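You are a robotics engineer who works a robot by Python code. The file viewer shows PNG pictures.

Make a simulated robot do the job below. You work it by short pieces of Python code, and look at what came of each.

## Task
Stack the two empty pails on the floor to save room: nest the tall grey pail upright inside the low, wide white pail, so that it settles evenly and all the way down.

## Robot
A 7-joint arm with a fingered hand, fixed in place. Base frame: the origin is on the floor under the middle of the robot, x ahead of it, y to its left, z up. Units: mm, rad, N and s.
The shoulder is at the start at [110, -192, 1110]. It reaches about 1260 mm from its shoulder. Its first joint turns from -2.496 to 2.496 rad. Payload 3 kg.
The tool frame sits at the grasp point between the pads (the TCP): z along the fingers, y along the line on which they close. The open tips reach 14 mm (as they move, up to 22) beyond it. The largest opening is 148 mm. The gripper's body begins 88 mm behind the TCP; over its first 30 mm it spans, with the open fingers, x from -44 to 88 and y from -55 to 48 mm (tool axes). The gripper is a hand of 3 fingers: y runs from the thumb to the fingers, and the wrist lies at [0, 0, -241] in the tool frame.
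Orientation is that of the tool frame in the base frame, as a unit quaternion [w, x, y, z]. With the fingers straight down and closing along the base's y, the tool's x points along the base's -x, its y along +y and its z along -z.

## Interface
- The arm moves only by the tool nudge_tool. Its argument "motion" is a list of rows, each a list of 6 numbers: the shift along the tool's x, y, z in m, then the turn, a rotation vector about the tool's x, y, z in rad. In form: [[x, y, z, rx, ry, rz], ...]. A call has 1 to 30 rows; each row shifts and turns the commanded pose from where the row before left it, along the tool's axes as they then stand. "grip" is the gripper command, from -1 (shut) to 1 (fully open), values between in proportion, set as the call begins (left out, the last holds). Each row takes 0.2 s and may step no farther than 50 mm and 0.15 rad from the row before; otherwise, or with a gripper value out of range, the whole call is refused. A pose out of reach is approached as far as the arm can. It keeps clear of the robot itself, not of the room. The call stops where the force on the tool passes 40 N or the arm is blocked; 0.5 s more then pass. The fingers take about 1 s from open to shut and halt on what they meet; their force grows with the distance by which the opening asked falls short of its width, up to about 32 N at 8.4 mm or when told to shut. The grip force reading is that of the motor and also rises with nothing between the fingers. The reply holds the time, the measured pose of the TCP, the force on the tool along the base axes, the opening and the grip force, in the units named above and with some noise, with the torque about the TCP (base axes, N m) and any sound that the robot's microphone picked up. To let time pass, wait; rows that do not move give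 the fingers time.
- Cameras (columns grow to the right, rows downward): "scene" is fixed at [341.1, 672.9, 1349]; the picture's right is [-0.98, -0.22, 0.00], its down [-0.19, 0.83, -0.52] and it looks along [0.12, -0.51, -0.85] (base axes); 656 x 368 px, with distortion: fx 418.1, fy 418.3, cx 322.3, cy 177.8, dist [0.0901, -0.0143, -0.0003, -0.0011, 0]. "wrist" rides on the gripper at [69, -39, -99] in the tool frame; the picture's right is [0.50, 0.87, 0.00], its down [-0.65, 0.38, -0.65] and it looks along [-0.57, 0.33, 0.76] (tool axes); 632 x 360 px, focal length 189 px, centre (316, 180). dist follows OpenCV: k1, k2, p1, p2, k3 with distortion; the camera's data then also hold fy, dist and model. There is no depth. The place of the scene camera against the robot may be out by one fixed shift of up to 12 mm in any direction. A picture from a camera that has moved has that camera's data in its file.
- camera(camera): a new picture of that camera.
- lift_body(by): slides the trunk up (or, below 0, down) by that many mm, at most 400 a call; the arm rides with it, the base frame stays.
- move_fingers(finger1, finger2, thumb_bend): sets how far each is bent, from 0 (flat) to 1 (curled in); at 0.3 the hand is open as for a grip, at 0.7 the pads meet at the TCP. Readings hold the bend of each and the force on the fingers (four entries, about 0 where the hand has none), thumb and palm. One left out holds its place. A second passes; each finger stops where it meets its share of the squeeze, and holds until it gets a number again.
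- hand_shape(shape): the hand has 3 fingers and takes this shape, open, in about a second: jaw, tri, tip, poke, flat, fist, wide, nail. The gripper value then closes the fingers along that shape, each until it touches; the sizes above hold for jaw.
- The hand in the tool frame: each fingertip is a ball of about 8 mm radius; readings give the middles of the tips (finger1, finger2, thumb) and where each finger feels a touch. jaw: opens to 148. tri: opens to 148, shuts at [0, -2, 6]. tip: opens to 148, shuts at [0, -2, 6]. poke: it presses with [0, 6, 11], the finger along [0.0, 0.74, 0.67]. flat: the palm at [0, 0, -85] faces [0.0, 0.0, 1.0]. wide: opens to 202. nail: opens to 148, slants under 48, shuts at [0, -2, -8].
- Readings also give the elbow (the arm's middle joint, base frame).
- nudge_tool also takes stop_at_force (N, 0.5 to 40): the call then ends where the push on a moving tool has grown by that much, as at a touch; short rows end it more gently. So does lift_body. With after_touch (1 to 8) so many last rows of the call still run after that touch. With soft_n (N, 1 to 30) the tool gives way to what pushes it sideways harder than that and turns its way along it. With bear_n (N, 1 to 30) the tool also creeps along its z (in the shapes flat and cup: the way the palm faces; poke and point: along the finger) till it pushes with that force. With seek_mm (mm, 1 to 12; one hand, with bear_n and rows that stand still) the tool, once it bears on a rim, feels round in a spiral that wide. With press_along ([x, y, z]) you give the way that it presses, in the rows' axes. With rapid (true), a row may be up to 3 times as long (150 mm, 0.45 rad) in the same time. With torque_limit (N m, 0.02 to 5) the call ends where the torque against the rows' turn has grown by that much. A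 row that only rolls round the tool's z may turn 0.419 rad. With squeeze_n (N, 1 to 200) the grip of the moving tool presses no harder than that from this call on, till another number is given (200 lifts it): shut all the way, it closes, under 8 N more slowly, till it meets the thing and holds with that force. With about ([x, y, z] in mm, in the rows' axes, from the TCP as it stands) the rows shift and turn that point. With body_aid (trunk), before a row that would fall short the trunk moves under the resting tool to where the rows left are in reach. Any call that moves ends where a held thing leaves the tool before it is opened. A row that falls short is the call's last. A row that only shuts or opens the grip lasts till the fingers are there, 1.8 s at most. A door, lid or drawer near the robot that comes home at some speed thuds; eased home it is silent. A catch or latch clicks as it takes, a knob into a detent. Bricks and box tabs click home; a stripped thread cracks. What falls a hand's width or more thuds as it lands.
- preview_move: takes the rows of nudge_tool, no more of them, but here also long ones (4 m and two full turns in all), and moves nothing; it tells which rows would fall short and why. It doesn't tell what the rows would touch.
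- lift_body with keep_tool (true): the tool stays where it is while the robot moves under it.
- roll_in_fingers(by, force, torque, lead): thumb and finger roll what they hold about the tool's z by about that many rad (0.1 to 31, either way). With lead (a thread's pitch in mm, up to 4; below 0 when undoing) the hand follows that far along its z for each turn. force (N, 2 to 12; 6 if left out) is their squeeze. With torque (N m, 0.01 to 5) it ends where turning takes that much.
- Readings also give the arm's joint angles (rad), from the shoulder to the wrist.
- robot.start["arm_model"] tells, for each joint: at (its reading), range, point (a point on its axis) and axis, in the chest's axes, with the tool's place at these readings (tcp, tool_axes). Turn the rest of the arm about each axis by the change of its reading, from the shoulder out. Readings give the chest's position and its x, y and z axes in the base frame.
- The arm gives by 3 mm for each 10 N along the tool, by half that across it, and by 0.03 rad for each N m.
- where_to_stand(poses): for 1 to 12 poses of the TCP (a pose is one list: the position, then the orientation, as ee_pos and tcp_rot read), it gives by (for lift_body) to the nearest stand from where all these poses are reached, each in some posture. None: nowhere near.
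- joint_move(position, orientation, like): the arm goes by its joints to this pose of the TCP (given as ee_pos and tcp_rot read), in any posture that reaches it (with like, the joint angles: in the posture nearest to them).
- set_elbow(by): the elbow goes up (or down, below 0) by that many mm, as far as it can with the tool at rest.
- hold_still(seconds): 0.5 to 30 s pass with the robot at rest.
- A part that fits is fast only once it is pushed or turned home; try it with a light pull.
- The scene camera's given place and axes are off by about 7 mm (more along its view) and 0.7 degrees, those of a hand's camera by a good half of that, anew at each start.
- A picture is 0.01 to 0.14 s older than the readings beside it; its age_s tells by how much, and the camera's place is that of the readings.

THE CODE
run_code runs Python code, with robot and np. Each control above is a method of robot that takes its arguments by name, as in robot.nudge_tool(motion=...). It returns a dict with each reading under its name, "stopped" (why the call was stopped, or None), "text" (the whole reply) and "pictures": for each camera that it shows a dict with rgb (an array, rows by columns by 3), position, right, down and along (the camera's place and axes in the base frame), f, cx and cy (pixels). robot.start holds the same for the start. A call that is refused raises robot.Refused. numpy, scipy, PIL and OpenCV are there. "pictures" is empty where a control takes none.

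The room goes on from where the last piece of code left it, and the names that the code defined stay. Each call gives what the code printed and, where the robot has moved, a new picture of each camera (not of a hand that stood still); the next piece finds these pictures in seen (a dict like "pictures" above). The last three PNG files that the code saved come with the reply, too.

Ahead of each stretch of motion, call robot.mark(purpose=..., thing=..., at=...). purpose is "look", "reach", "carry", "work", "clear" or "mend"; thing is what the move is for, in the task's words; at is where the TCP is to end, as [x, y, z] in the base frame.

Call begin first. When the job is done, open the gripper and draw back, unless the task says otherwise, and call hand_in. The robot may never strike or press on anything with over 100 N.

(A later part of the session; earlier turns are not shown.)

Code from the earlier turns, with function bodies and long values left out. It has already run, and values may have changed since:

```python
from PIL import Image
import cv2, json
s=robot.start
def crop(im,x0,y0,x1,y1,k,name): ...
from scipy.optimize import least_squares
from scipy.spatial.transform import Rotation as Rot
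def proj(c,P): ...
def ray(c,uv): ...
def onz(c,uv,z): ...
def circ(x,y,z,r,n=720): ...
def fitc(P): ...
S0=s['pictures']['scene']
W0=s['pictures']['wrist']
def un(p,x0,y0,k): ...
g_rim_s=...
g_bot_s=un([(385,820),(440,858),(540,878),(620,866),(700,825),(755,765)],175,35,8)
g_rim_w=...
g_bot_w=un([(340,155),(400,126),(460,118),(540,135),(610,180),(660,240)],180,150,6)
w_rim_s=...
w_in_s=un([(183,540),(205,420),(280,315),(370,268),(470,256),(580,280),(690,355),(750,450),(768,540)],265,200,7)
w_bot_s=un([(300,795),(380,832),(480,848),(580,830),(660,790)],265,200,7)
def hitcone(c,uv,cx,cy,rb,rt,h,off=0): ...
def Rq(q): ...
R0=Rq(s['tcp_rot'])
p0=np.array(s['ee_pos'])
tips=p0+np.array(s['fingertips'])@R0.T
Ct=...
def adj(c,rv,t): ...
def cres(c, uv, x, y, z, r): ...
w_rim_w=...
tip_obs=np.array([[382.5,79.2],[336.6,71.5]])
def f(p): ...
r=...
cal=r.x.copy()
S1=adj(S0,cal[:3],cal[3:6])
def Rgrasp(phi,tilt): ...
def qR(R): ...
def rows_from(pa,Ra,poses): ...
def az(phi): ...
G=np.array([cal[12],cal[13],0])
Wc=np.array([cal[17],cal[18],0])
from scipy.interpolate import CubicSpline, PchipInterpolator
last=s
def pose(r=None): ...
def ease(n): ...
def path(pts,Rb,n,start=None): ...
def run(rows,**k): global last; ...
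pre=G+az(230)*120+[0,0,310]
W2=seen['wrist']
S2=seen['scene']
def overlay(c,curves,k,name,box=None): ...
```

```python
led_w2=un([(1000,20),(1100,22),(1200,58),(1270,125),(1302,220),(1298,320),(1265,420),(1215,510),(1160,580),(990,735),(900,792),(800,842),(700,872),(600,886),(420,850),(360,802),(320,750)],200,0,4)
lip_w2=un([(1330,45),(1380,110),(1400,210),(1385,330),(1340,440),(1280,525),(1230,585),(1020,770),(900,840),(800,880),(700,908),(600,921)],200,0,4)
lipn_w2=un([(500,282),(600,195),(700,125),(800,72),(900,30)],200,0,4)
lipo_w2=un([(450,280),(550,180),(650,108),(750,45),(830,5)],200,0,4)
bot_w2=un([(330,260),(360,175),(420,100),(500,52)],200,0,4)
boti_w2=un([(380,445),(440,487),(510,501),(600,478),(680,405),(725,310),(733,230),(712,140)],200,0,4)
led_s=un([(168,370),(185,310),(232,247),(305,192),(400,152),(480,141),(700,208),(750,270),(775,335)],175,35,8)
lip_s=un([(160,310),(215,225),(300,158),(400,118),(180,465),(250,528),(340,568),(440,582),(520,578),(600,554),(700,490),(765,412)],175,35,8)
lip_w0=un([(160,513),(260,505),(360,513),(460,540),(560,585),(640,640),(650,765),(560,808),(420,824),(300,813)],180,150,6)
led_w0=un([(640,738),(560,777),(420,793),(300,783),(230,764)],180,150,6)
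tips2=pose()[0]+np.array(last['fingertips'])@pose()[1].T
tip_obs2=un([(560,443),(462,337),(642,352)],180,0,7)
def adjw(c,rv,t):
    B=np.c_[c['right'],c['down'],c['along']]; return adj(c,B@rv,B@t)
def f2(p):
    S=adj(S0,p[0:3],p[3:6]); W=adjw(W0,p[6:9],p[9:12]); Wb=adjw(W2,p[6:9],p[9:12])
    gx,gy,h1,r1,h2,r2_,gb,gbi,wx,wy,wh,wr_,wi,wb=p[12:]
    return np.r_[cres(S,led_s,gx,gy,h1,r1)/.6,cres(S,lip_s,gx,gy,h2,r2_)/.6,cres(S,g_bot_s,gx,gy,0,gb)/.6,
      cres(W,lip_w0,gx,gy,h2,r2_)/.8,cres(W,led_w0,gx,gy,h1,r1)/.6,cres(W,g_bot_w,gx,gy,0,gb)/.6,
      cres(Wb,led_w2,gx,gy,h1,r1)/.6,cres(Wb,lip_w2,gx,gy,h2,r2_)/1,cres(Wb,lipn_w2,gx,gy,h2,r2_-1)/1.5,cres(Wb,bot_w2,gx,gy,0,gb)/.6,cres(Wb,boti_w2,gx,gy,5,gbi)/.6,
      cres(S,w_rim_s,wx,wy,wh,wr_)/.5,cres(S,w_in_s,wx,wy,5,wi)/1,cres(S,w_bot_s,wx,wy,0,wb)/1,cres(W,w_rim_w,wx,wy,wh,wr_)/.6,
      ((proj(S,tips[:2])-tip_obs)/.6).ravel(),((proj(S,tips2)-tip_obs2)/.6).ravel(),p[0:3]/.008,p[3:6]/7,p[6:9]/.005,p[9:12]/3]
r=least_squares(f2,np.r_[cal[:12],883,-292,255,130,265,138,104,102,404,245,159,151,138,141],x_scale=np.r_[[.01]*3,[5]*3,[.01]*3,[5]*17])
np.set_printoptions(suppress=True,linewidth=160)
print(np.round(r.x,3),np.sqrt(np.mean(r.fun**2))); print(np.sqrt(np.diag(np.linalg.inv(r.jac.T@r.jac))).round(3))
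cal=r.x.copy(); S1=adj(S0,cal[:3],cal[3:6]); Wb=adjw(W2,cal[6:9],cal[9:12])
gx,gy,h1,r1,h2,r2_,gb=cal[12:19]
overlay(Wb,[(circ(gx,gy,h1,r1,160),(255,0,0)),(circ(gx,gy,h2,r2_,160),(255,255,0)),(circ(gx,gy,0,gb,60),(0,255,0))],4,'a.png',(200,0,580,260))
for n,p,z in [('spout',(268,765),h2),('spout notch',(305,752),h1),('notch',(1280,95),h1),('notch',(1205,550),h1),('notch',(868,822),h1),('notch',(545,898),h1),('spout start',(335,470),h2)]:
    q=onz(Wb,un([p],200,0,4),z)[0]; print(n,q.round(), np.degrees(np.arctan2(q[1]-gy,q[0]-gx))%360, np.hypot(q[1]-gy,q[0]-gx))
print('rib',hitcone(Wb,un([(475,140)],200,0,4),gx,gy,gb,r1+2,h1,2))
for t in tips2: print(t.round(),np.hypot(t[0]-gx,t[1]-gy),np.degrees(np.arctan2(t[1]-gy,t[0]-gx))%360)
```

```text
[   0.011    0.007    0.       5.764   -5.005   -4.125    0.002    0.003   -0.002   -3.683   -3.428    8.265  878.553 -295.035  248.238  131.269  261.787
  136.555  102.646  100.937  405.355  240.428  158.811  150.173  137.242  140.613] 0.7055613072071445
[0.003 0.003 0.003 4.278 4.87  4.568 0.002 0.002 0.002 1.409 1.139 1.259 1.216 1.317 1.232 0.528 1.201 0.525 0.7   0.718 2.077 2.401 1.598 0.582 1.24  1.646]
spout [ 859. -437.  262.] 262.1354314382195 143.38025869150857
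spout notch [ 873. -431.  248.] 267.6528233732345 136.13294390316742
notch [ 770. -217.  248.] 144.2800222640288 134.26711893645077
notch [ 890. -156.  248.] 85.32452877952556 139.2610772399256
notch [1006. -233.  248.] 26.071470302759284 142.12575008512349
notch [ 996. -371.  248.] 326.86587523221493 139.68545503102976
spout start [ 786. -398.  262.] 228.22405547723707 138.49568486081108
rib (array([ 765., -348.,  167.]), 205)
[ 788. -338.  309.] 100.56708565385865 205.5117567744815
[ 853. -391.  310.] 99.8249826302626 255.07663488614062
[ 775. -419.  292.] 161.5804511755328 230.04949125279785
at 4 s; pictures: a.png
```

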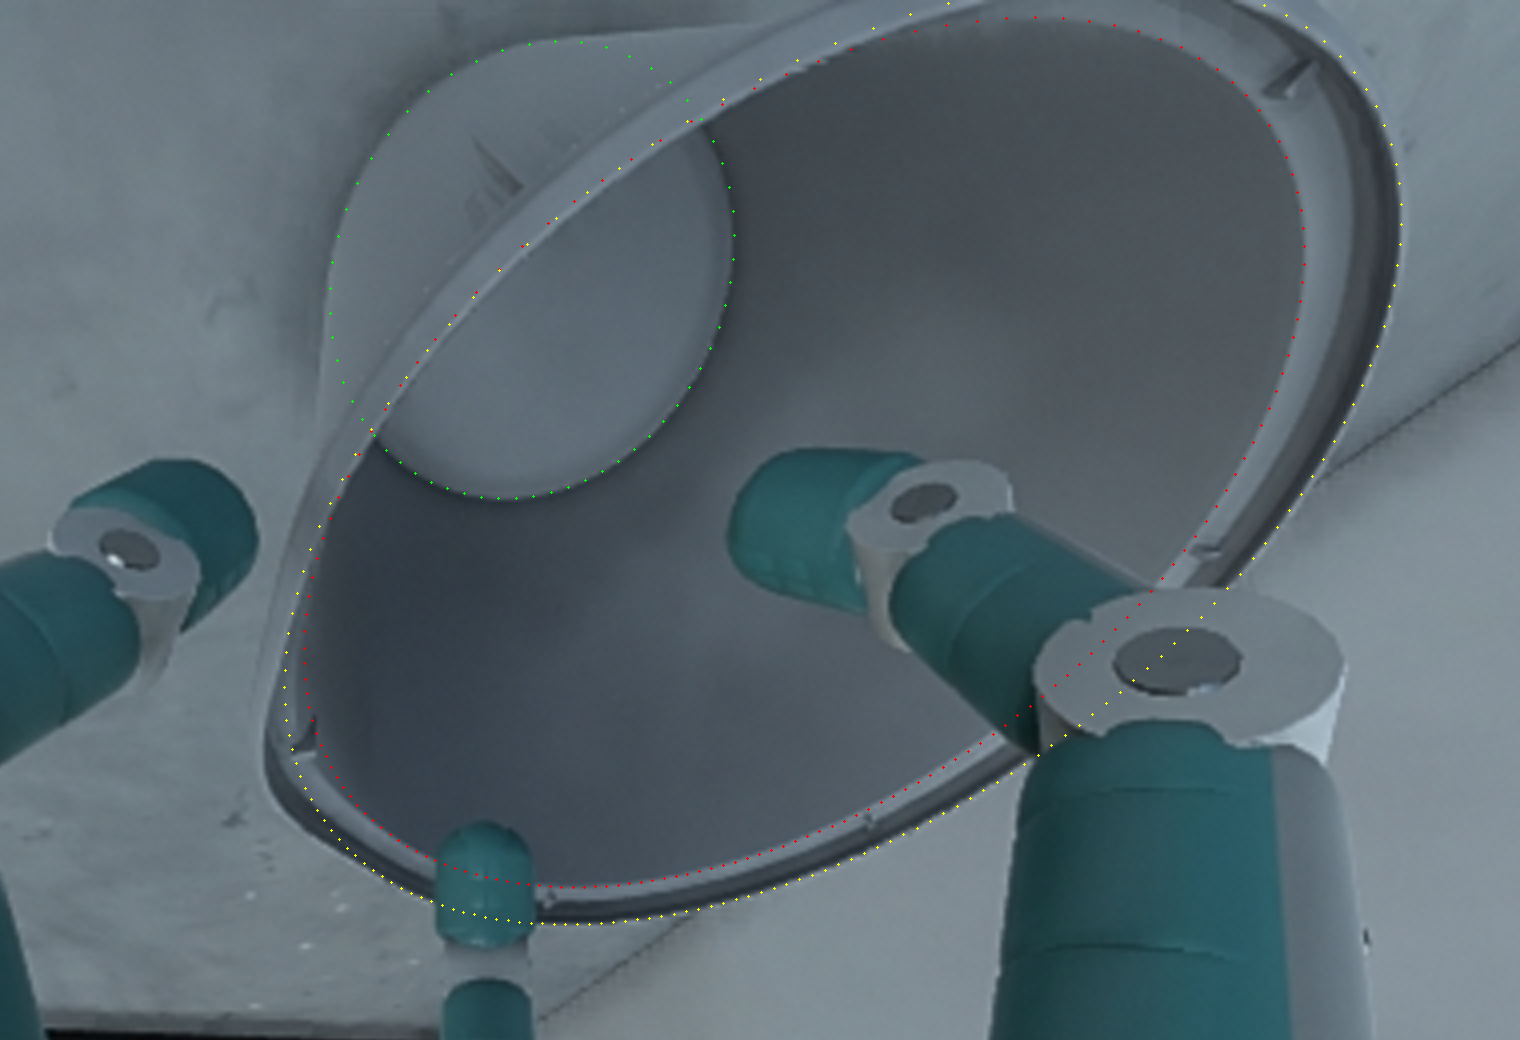

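```python
G=np.array([gx,gy,0]); Wc=np.array([cal[20],cal[21],0])
Rg=Rgrasp(230,13)
gp=G+az(230)*124.5+[0,0,203]
robot.mark(purpose='reach',thing='tall grey pail',at=[float(v) for v in gp])
run(path([G+az(230)*120+[0,0,250],G+az(230)*121+[0,0,203]],Rg,7))
if not last['stopped']:
    run(path([gp],Rg,4)+[[0]*6]*3,grip=-1)
```

```text
rows 7 max step 0.0238 0.004
clock: 6.6
ee_pos: [799.3, -388.7, 204.2]
tcp_rot: [0.038, 0.34, 0.933, 0.109]
wrist_force: [-0.7, 0.7, -0.3]
wrist_torque: [-0.01, -0.02, 0.02]
opening: 80.7
gripper_force: 0.0
shape: jaw
bend: [0.48, 0.48, 0.48]
finger forces: [0.0, 0.0, 0.0, 0.1, 0.1, 0.0]
fingertips: [[42.2, 23.5, 6.3], [-41.8, 24.7, 5.9], [0.5, -48.7, 6.3]]
joint angles: [0.117, 0.34, 0.15, 0.003, 0.442, -0.34, -1.47]
elbow: [563.9, -355.2, 644.3]
joints allow a turn about the tool's z of: [4.363, -1.571]
trunk travel left (down, up): [-224.0, 666.0]
chest position: [3.0, -1.6, 1021.8]
chest axes: [[1.0, -0.0002, -0.002], [0.0002, 1.0, 0.0018], [0.002, -0.0018, 1.0]]
rows 7 max step 0.0008 0.002
clock: 10.9
ee_pos: [800.7, -388.5, 202.6]
tcp_rot: [0.04, 0.34, 0.933, 0.11]
wrist_force: [0.3, 0.8, 0.2]
mean force: [0.38, 0.37, 0.01]
wrist_torque: [0.29, -0.23, -0.01]
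opening: 7.8
gripper_force: 31.9
shape: jaw
bend: [0.71, 0.71, 0.66]
finger forces: [0.0, 0.1, 0.0, 0.1, 30.3, 0.0]
fingertips: [[4.6, 3.1, 4.7], [-4.0, 1.6, 5.2], [-0.4, -12.1, 4.0]]
touch: [-, -, [0.8, -11.4, -5.0]]
joint angles: [0.148, 0.34, 0.134, 0.005, 0.428, -0.339, -1.466]
elbow: [567.6, -356.9, 644.9]
joints allow a turn about the tool's z of: [4.363, -1.571]
trunk travel left (down, up): [-224.0, 666.0]
chest position: [3.1, -1.7, 1021.8]
chest axes: [[1.0, 0.0, -0.002], [0.0, 1.0, 0.0019], [0.002, -0.0019, 1.0]]
at 11 s; pictures: scene, wrist
```

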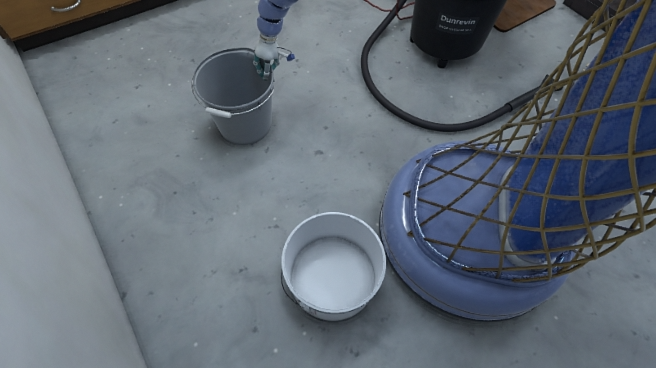

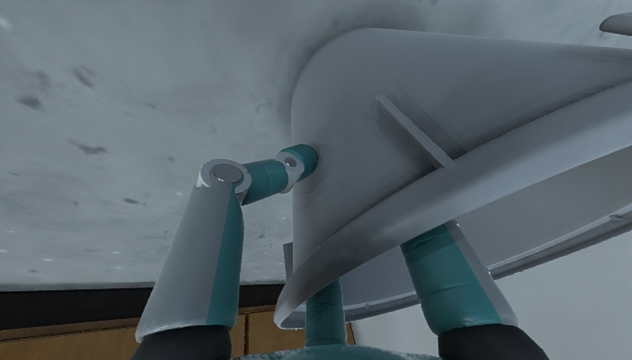

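```python
W3=adjw(seen['wrist'],cal[6:9],cal[9:12]); S3=adj(seen['scene'],cal[:3],cal[3:6]); r3=last
p3,R3=pose(); tips3=p3+np.array(last['fingertips'])@R3.T
for t in tips3: print(t.round(),np.hypot(t[0]-gx,t[1]-gy))
overlay(W3,[(circ(gx,gy,h1,r1,260),(255,0,0)),(circ(gx,gy,h2,r2_,260),(255,255,0)),(circ(gx,gy,0,gb,60),(0,255,0)),(tips3,(255,0,255))],3,'a.png',(120,0,632,360))
crop(W3['rgb'],190,110,390,260,6,'b.png')
overlay(S3,[(circ(gx,gy,h2,r2_,100),(255,255,0)),(circ(gx,gy,0,gb,60),(0,255,0))],7,'c.png',(180,10,310,150))
Ct2=adjw(Ct,cal[6:9],cal[9:12])
for uv,x in [((226,173),10),((291,162),8)]:
    d=ray(Ct2,uv)[0]; print(Ct2['position']+d*(x-Ct2['position'][0])/d[0])
```

```text
[ 800. -382.  199.] 117.60317124856726
[ 806. -389.  198.] 118.96176906784275
[ 794. -397.  196.] 132.4822489019112
[ 10.         -47.31930813 -36.14586151]
[  8.         -22.91351664  -9.30305135]
at 11 s; pictures: a.png, b.png, c.png
```

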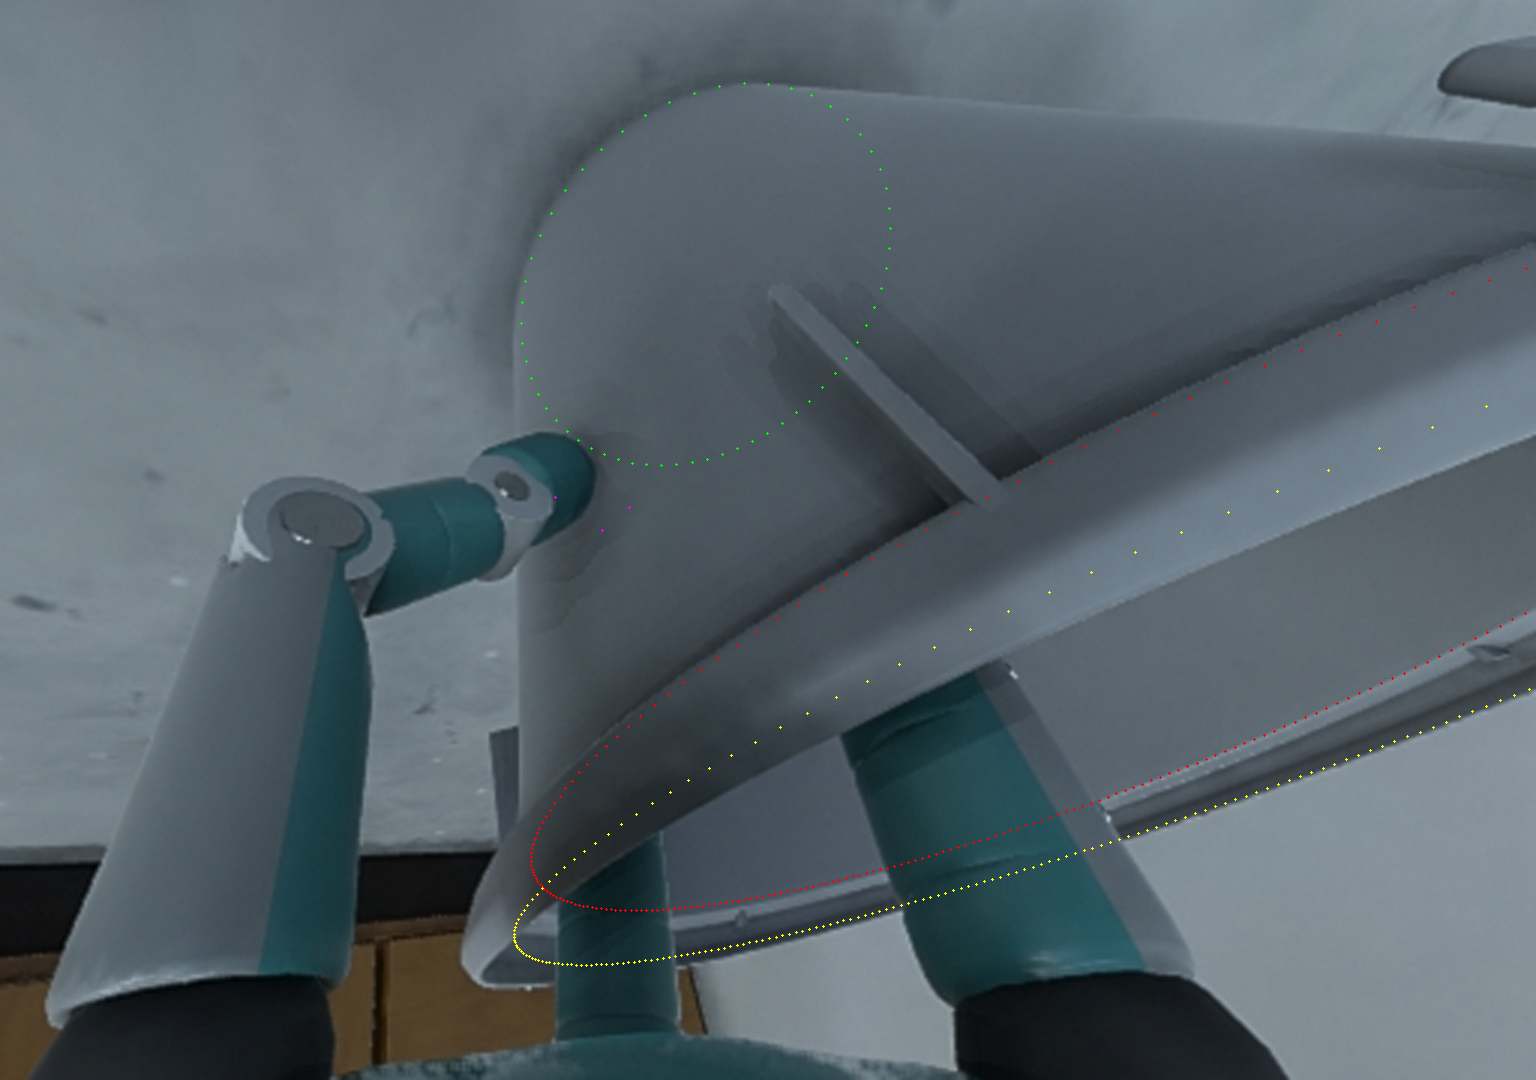

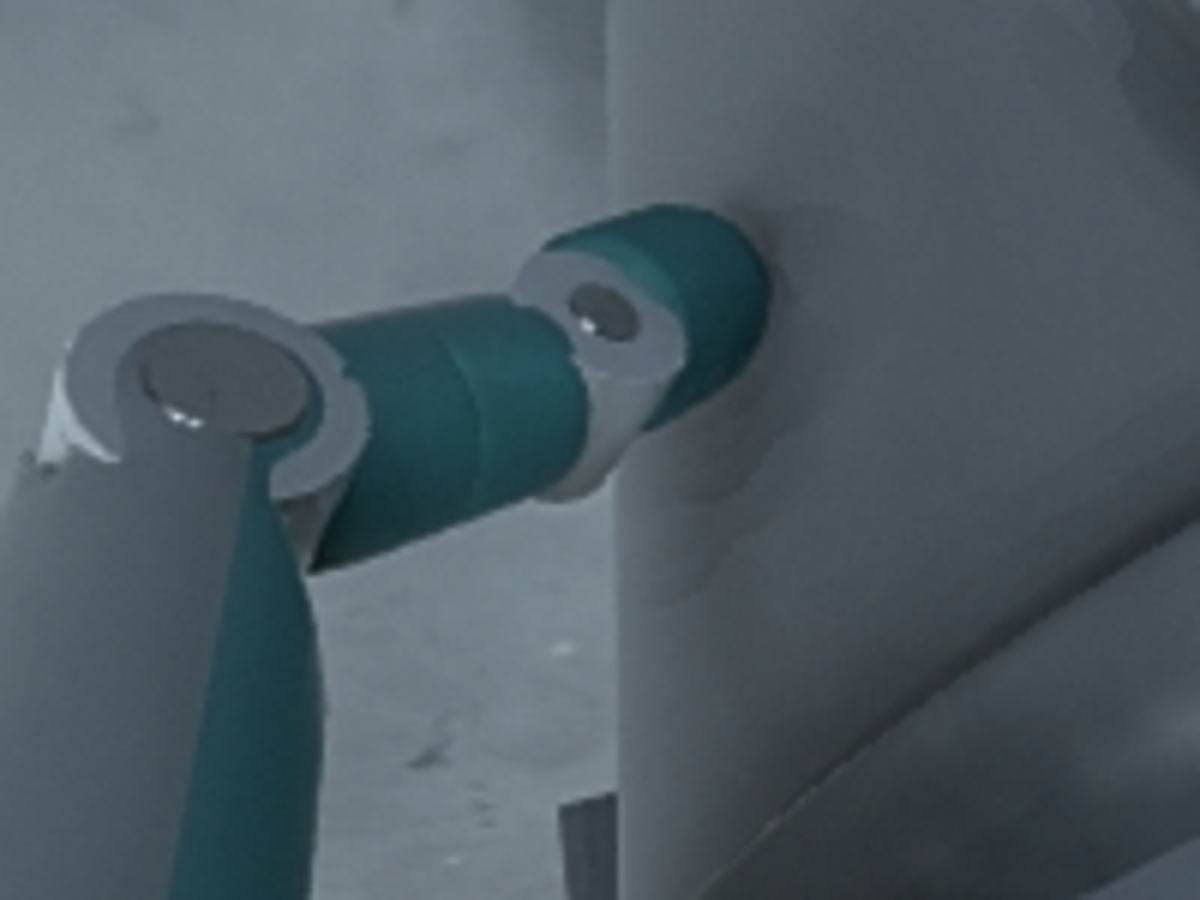

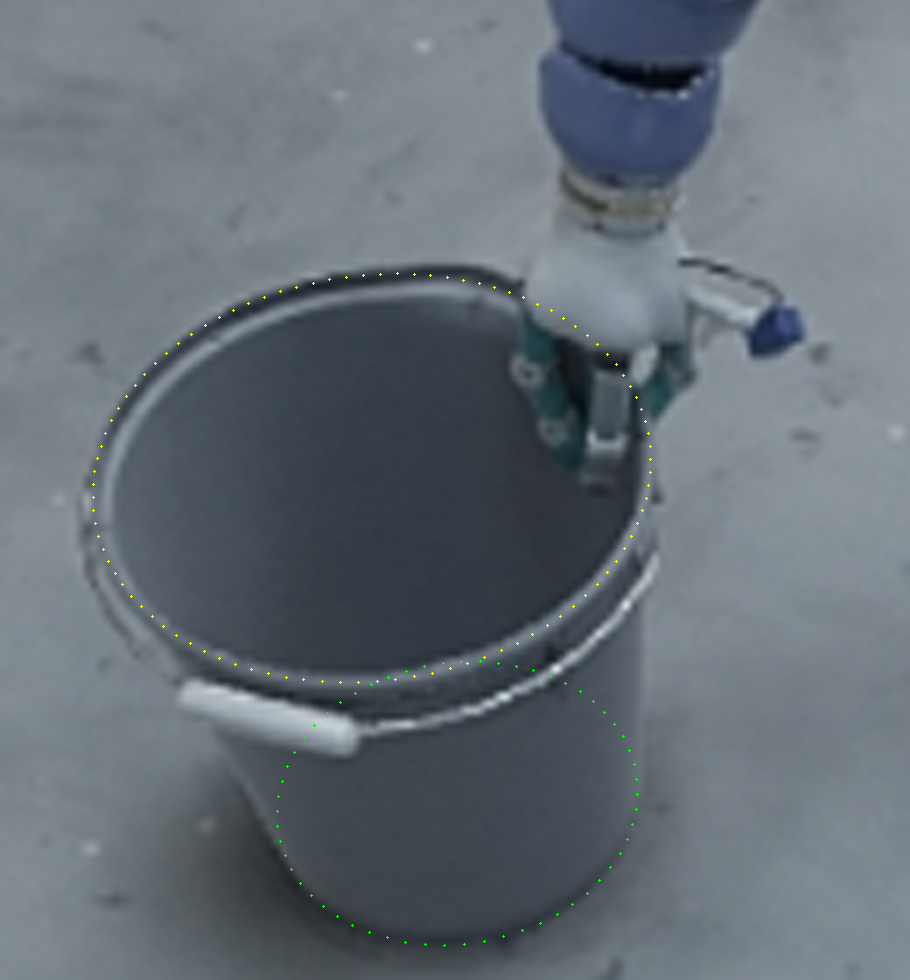

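```python
up=pose()[0]+[-6,6,90]
robot.mark(purpose='carry',thing='tall grey pail',at=[float(v) for v in up])
run(path([up],pose()[1],8))
```

```text
rows 8 max step 0.0173 0.0
clock: 14.1
ee_pos: [795.0, -381.2, 292.9]
tcp_rot: [0.036, 0.34, 0.934, 0.103]
wrist_force: [-0.2, 0.2, -3.5]
wrist_torque: [-0.4, 0.33, -0.01]
opening: 7.9
gripper_force: 32.3
shape: jaw
bend: [0.72, 0.72, 0.66]
finger forces: [4.9, 5.9, 0.0, 0.0, 32.7, 0.0]
fingertips: [[4.8, 2.6, 3.7], [-5.3, 1.1, 5.0], [-0.1, -13.0, 3.5]]
touch: [[37.2, 12.4, -49.7], [-34.8, 10.5, -51.8], [0.5, -9.0, 1.1]]
joint angles: [-0.36, 0.419, 0.449, -0.094, 0.545, -0.34, -1.677]
elbow: [588.7, -311.3, 740.2]
joints allow a turn about the tool's z of: [4.712, -1.745]
trunk travel left (down, up): [-224.0, 666.0]
chest position: [2.9, -0.9, 1018.6]
chest axes: [[1.0, 0.0, -0.0024], [0.0, 1.0, 0.0018], [0.0024, -0.0018, 1.0]]
at 14 s; pictures: scene, wrist
```

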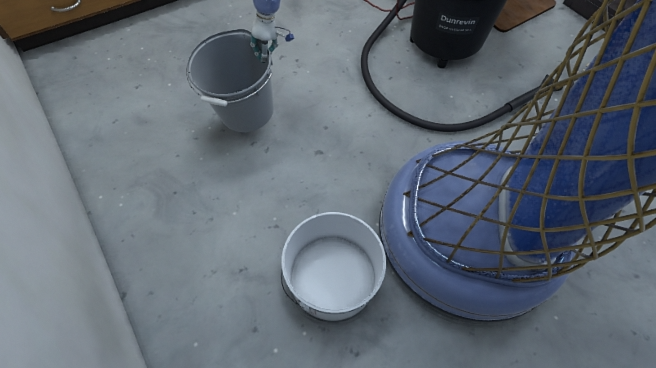

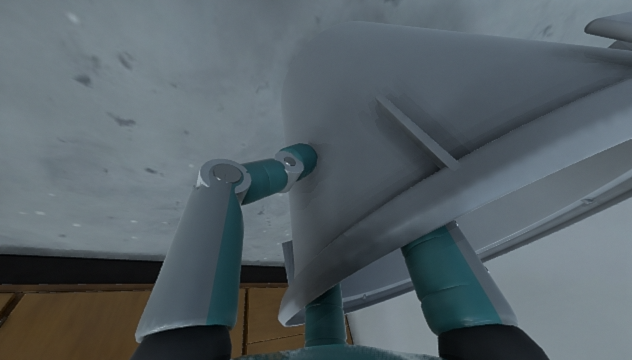

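```python
W4=adjw(seen['wrist'],cal[6:9],cal[9:12]); S4=adj(seen['scene'],cal[:3],cal[3:6]); p4,R4=pose()
def pail_curves(T,R):
    return [(circ(0,0,h1,r1,200)@R.T+T,(255,0,0)),(circ(0,0,h2,r2_,200)@R.T+T,(255,255,0)),(circ(0,0,0,gb,70)@R.T+T,(0,255,0))]
def held(p,R,ang):
    # pail pose from grasp pose, turned about the tool x through the pinch
    piv=np.array([0,-5,3.]); Rx=Rot.from_rotvec([np.radians(ang),0,0]).as_matrix()
    Tt=R3.T@(G-p3); Rt=R3.T
    return p+R@(piv+Rx@(Tt-piv)), R@Rx@Rt
for ang in (-3,3): 
    T,Rp=held(p4,R4,ang); print(ang,T.round(),Rp[:,2].round(3))
T,Rp=held(p4,R4,3)
overlay(W4,pail_curves(T,Rp),3,'a.png',(120,0,632,360))
overlay(S4,pail_curves(T,Rp),7,'c.png',(175,5,305,145))
```

```text
-3 [ 877. -282.   95.] [-0.021 -0.03   0.999]
3 [ 863. -298.   82.] [0.046 0.051 0.998]
at 14 s; pictures: a.png, c.png
```

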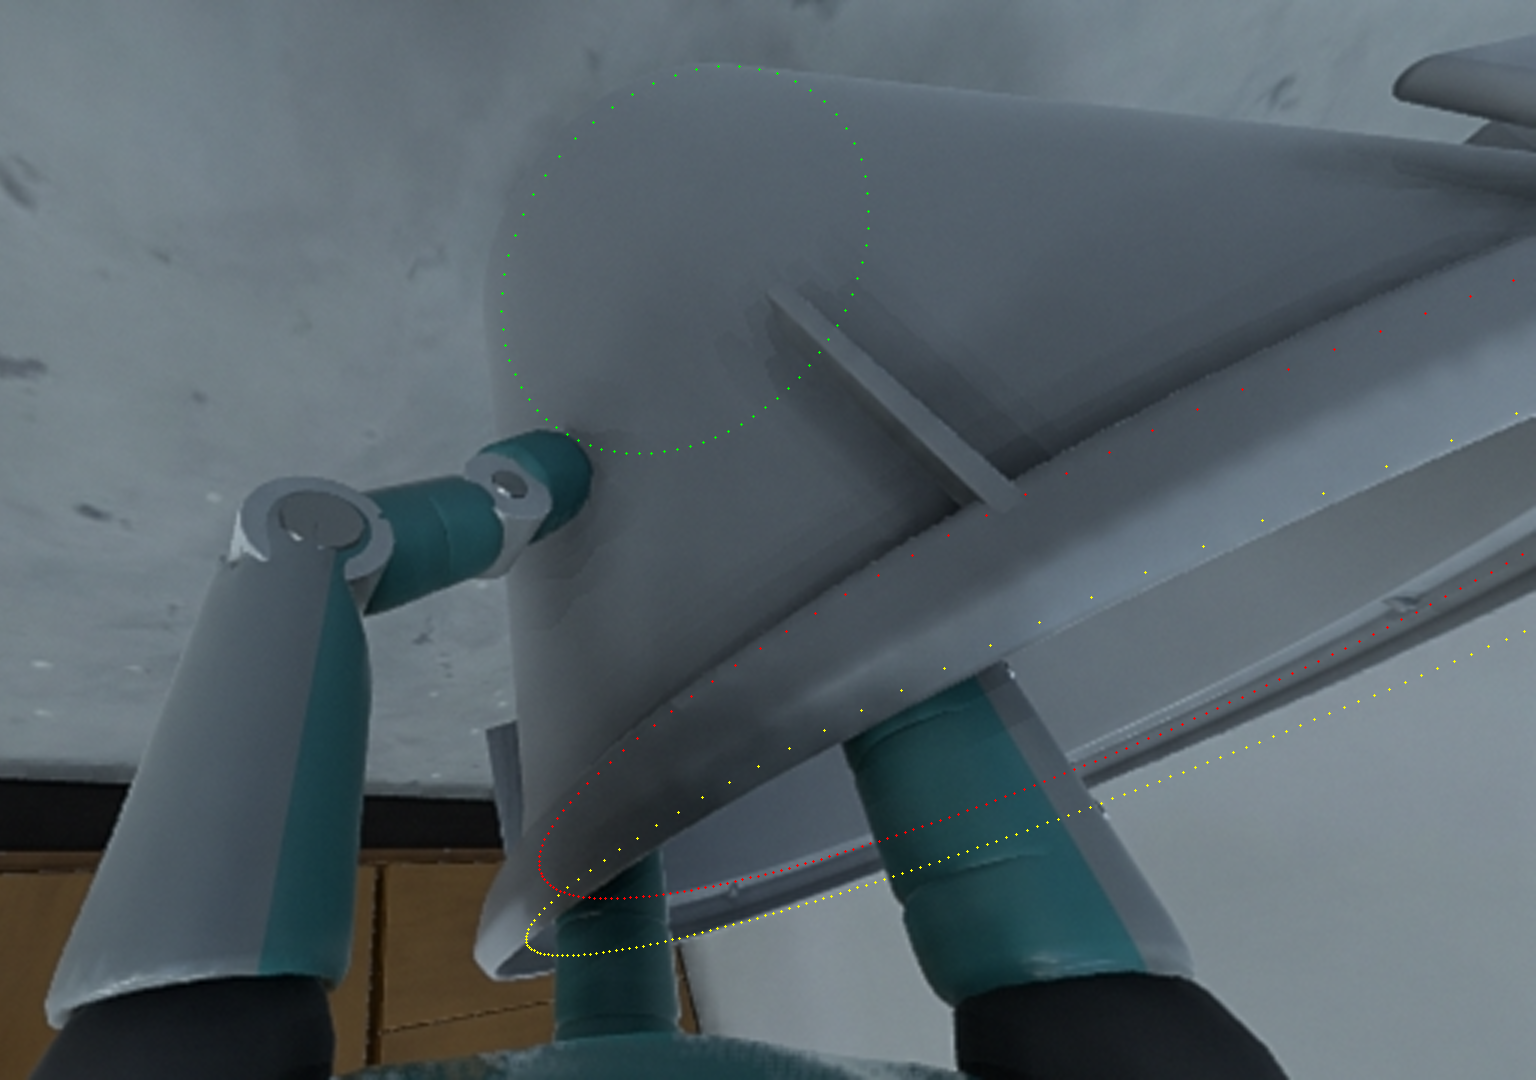

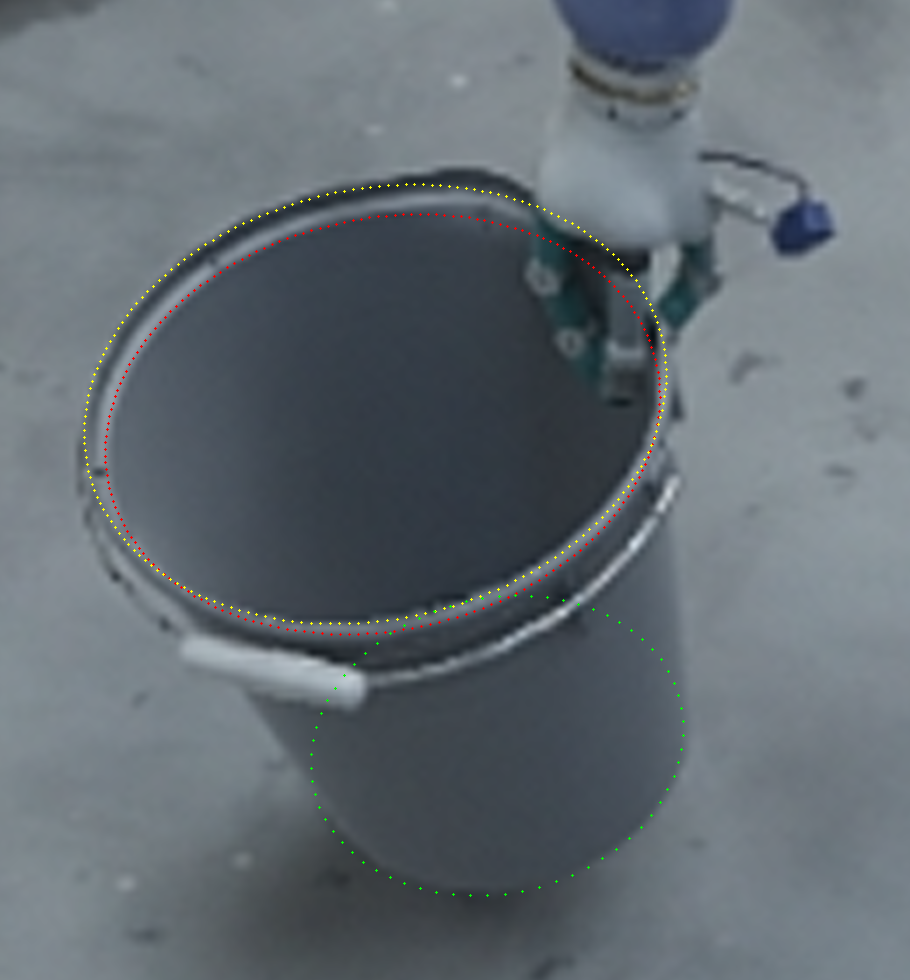

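```python
def cres3(c,uv,T,R,z,rad):
    Q=proj(c,circ(0,0,z,rad,2000)@R.T+T); out=[]
    for u in uv:
        i=np.clip(np.argmin(((Q-u)**2).sum(1)),1,1998); t=Q[i+1]-Q[i-1]; t/=np.linalg.norm(t); e=u-Q[i]; out.append(e[0]*t[1]-e[1]*t[0])
    return np.array(out)
lip4=un([(1530,586),(1300,690),(1100,783),(860,868),(700,925)],120,0,3)
bot4=un([(500,210),(560,128),(640,80),(720,64)],120,0,3)
for ang in (3,4,4.5,5,6):
    T,Rp=held(p4,R4,ang); print(ang,cres3(W4,lip4,T,Rp,h2,r2_).round(1),cres3(W4,bot4,T,Rp,0,gb).round(1))
ANG=4.5
T,Rp=held(p4,R4,ANG); Tt=R4.T@(T-p4); Rt=R4.T@Rp
def tool_for(Tp,yaw):
    Rp=Rot.from_rotvec([0,0,np.radians(yaw)]).as_matrix(); R=Rp@Rt.T
    return np.array(Tp,float)-R@Tt,R
for yaw in (45,60,75):
    poses=[tool_for([800,-200,190],10),tool_for([620,60,215],yaw*.6),tool_for(Wc+[0,0,200],yaw),tool_for(Wc+[0,0,5],yaw)]
    print(yaw,poses[-1][0].round(),robot.preview_move(motion=rows_from(p4,R4,poses))['text'])
```

```text
3 [13.1 11.1  6.5  6.1  2.7] [-7.7 -6.2 -3.1 -1. ]
4 [6.7 5.7 2.  2.9 0.5] [-5.1 -3.3 -0.3  1.1]
4.5 [ 3.6  3.  -0.2  1.3 -0.5] [-3.7 -1.9  1.   2.1]
5 [ 0.5  0.4 -2.4 -0.2 -1.6] [-2.4 -0.4  2.4  3.1]
6 [-5.5 -4.8 -6.7 -3.3 -3.7] [0.3 2.5 5.2 5. ]
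45 [416. 119. 208.] every row is in reach
fingertips at the last pose, as now bent (base frame): [[411.0, 121.0, 204.0], [421.0, 121.0, 203.0], [417.0, 107.0, 199.0]]
60 [447. 126. 208.] every row is in reach
fingertips at the last pose, as now bent (base frame): [[442.0, 126.0, 204.0], [451.0, 129.0, 203.0], [451.0, 114.0, 199.0]]
75 [476. 141. 208.] every row is in reach
fingertips at the last pose, as now bent (base frame): [[470.0, 139.0, 204.0], [479.0, 145.0, 203.0], [482.0, 131.0, 199.0]]
at 14 s; pictures: scene, wrist
```

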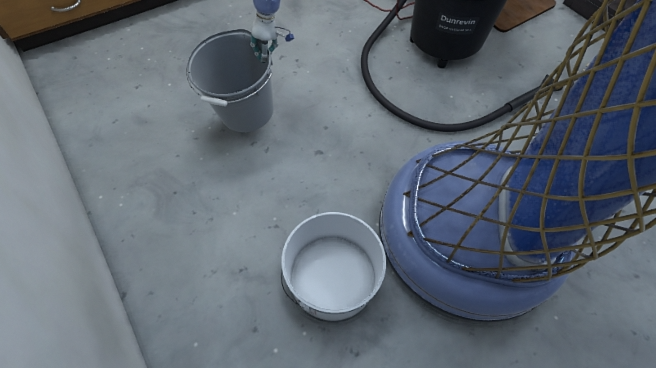

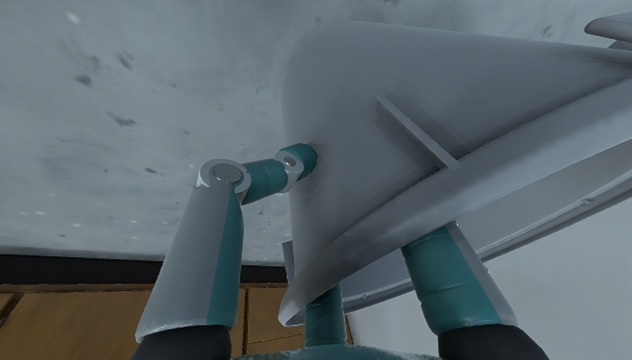

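```python
ANG=4.8
T,Rp=held(p4,R4,ANG); Tt=R4.T@(T-p4); Rt=R4.T@Rp
YAW=60
ph,Rh=tool_for(Wc+[0,0,200],YAW)
mid1=tool_for([815,-175,170],12)[0]; mid2=tool_for([640,75,215],36)[0]
rows=path([mid1,mid2,ph],Rh,26)
print(robot.preview_move(motion=rows)['text'])
robot.mark(purpose='carry',thing='tall grey pail',at=[float(v) for v in ph])
run(rows)
```

```text
every row is in reach
fingertips at the last pose, as now bent (base frame): [[441.0, 126.0, 399.0], [450.0, 129.0, 398.0], [450.0, 114.0, 394.0]]
rows 26 max step 0.041 0.063
clock: 22.1
ee_pos: [445.8, 126.7, 402.5]
tcp_rot: [-0.023, -0.174, 0.972, 0.158]
wrist_force: [-0.2, 0.5, -4.0]
wrist_torque: [-0.52, -0.15, 0.0]
opening: 7.2
gripper_force: 32.1
shape: jaw
bend: [0.72, 0.72, 0.66]
finger forces: [4.6, 6.3, 0.0, 0.0, 34.6, 0.1]
fingertips: [[4.5, -1.0, 3.3], [-4.2, -2.5, 3.9], [-0.1, -16.6, 5.5]]
touch: [[37.4, 10.4, -44.5], [-35.5, 9.8, -51.7], [0.1, -12.3, 2.8]]
joint angles: [-0.649, 0.03, 0.513, 0.553, 1.363, -0.567, -0.639]
elbow: [401.5, -211.5, 641.1]
joints allow a turn about the tool's z of: [3.665, -2.269]
trunk travel left (down, up): [-224.0, 666.0]
chest position: [1.4, -1.6, 1022.2]
chest axes: [[1.0, 0.0, -0.0012], [0.0, 1.0, 0.0009], [0.0012, -0.0009, 1.0]]
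at 22 s; pictures: scene, wrist
```

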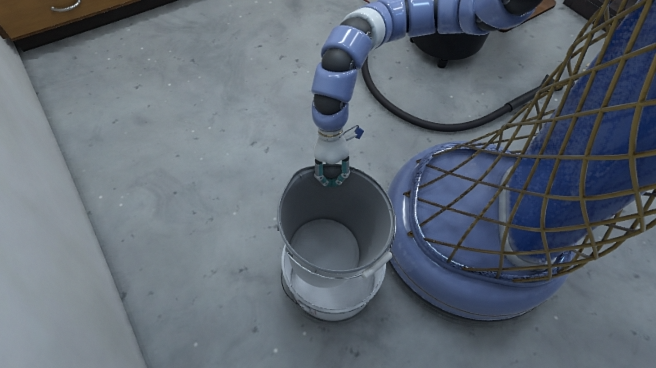

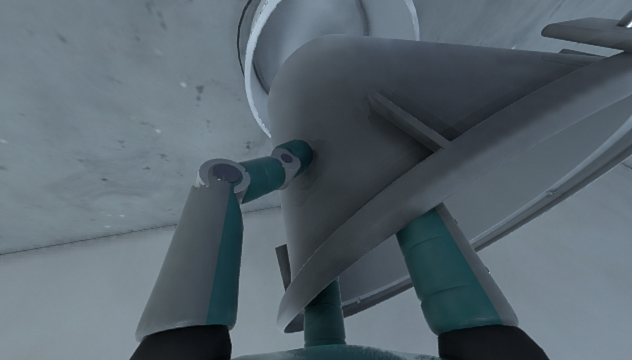

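```python
W5=adjw(seen['wrist'],cal[6:9],cal[9:12]); S5=adj(seen['scene'],cal[:3],cal[3:6]); p5,R5=pose()
T5=p5+R5@Tt; Rp5=R5@Rt
wc=[(circ(Wc[0],Wc[1],158.8,150.2,120),(0,255,255)),(circ(Wc[0],Wc[1],5,137.2,80),(255,0,255))]
overlay(W5,pail_curves(T5,Rp5)+wc,3,'a.png',(120,0,632,360))
overlay(S5,pail_curves(T5,Rp5)+wc,6,'b.png',(260,150,410,330))
crop(S5['rgb'],260,150,410,330,6,'c.png')
```

```text
at 22 s; pictures: a.png, b.png, c.png
```

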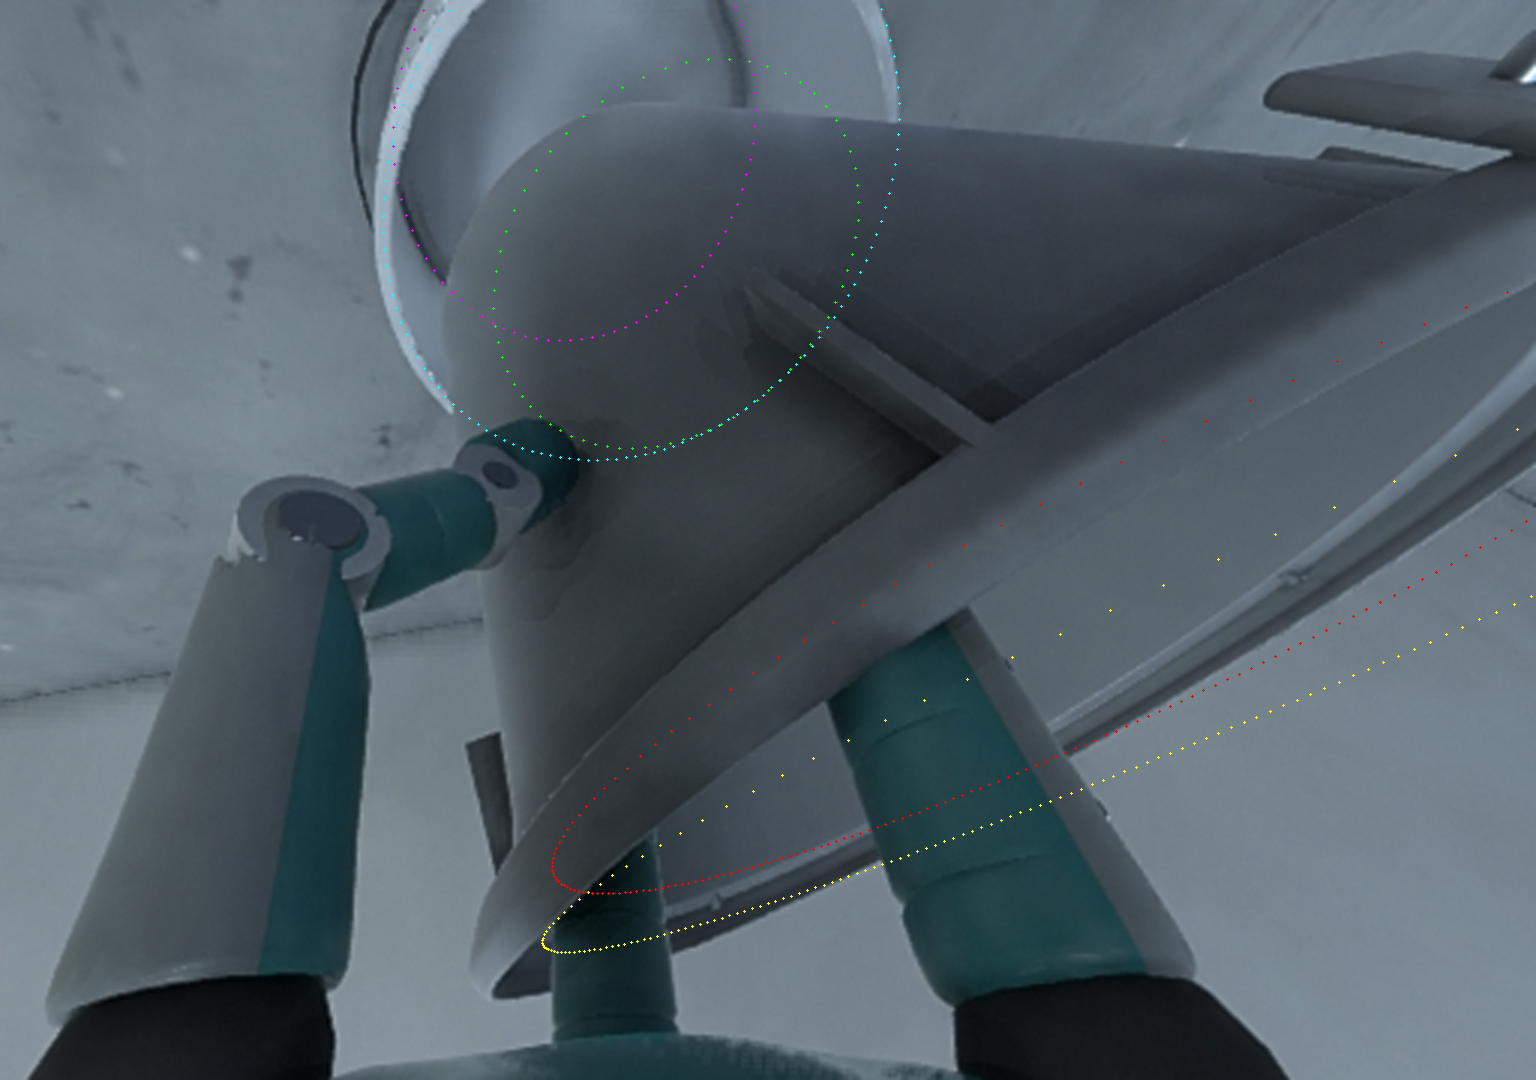

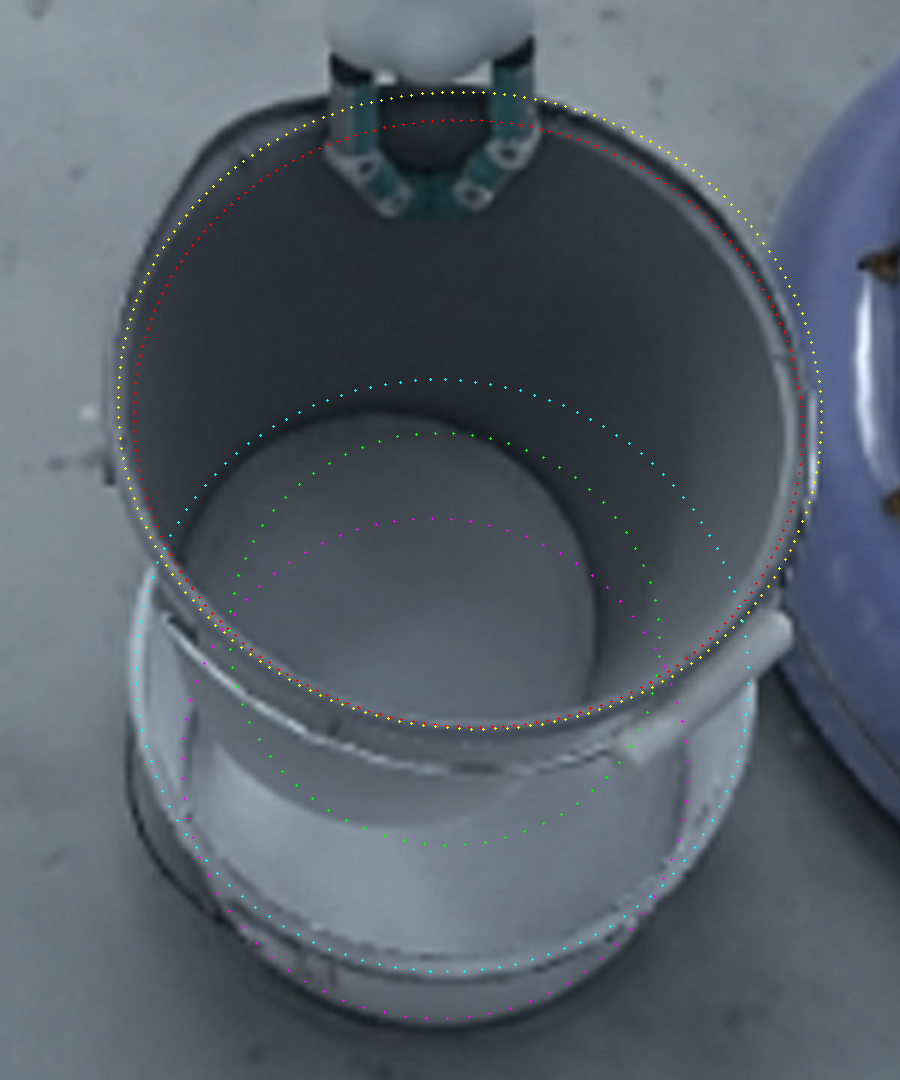

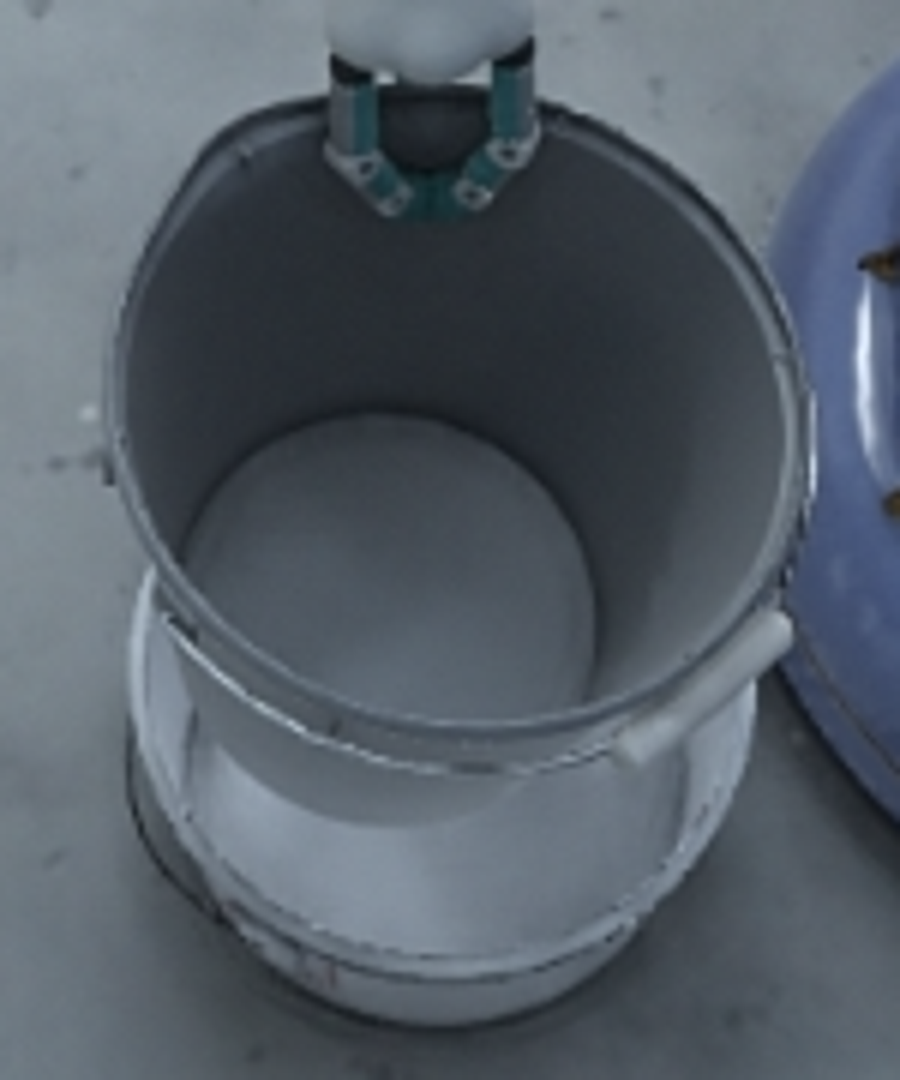

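```python
lip5s=un([(560,104),(640,143),(720,210),(775,285),(800,360),(800,470),(760,580),(690,662),(600,710),(480,728),(380,717),(280,677),(200,610),(140,520),(115,420)],260,150,6)
led5s=un([(600,140),(680,195),(740,270),(778,360),(785,440),(770,530),(135,330),(126,400),(170,235),(240,172),(310,140)],260,150,6)
boti5s=un([(185,555),(220,488),(290,432),(375,412),(460,428),(540,485),(585,560),(597,630),(588,695)],260,150,6)
bot5s=un([(225,748),(280,795),(340,820),(400,827),(460,818)],260,150,6)
lip5w=un([(1530,468),(1400,560),(1250,650),(1080,752),(860,873),(700,940)],120,0,3)
bot5w=un([(445,290),(470,220),(520,155),(580,115),(640,102)],120,0,3)
wr5w=un([(455,5),(415,70),(390,150),(383,240),(400,330),(445,400),(875,10),(890,70),(893,110)],120,0,3)
wr5s=un([(140,620),(137,690),(160,780),(220,880),(320,945),(440,968),(560,945),(670,870),(735,770),(750,700)],260,150,6)
def f3(p,ws=1,ww=1):
    T=T5+p[:3]; R=Rot.from_rotvec([p[3],p[4],0]).as_matrix()@Rp5
    return np.r_[ws*cres3(S5,lip5s,T,R,h2,r2_),ws*cres3(S5,led5s,T,R,h1,r1),ws*cres3(S5,boti5s,T,R,5,cal[19]),ws*cres3(S5,bot5s,T,R,0,gb),ww*cres3(W5,lip5w,T,R,h2,r2_),ww*cres3(W5,bot5w,T,R,0,gb)]
for ws,ww in ((1,0),(1,.5)):
    r=least_squares(f3,np.array([20,-10,0,0.01,-0.1]),x_scale=[5,5,5,.02,.02],diff_step=None,args=(ws,ww),jac='3-point')
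    T6=T5+r.x[:3]; Rp6=Rot.from_rotvec([r.x[3],r.x[4],0]).as_matrix()@Rp5
    print(r.x.round(3),T6.round(1),Rp6[:,2].round(3),np.sqrt(np.mean(r.fun**2)))
print(r.fun.round(1))
print('white wrist',np.round(fitc(onz(W5,wr5w,158.8)),1),'scene',np.round(fitc(onz(S5,wr5s,158.8)),1),Wc)
overlay(W5,pail_curves(T6,Rp6)+wc,3,'a.png',(120,0,632,360))
overlay(S5,pail_curves(T6,Rp6)+wc,6,'b.png',(260,150,410,330))
```

```text
[27.79  -1.765  3.549 -0.006 -0.096] [432.8 240.4 203.4] [-0.105  0.001  0.995] 0.4594115543456855
[29.11  -6.175 -6.157 -0.009 -0.101] [434.1 235.9 193.7] [-0.109  0.003  0.994] 0.6930342795035137
[-0.6 -0.4 -0.4 -0.8 -0.4  0.4  0.4 -0.2 -0.2  0.  -0.5 -1.  -0.9 -0.8 -0.2 -2.2 -2.  -1.3 -0.9 -0.2 -0.2 -0.2 -0.2 -1.6 -0.7  0.3 -0.1  0.1  0.1  0.   0.1
  0.3  0.2 -0.2 -0.9 -0.3 -0.5 -0.5 -0.6 -0.7  0.6  0.   0.7  0.4 -0.3  0.3 -0.5 -0.2  0.1  0.3  0.9]
white wrist [407.7 239.9 149.6   0.5] scene [406.  238.8 150.6   1.1] [405.35502476 240.42811441   0.        ]
at 22 s; pictures: a.png, b.png
```

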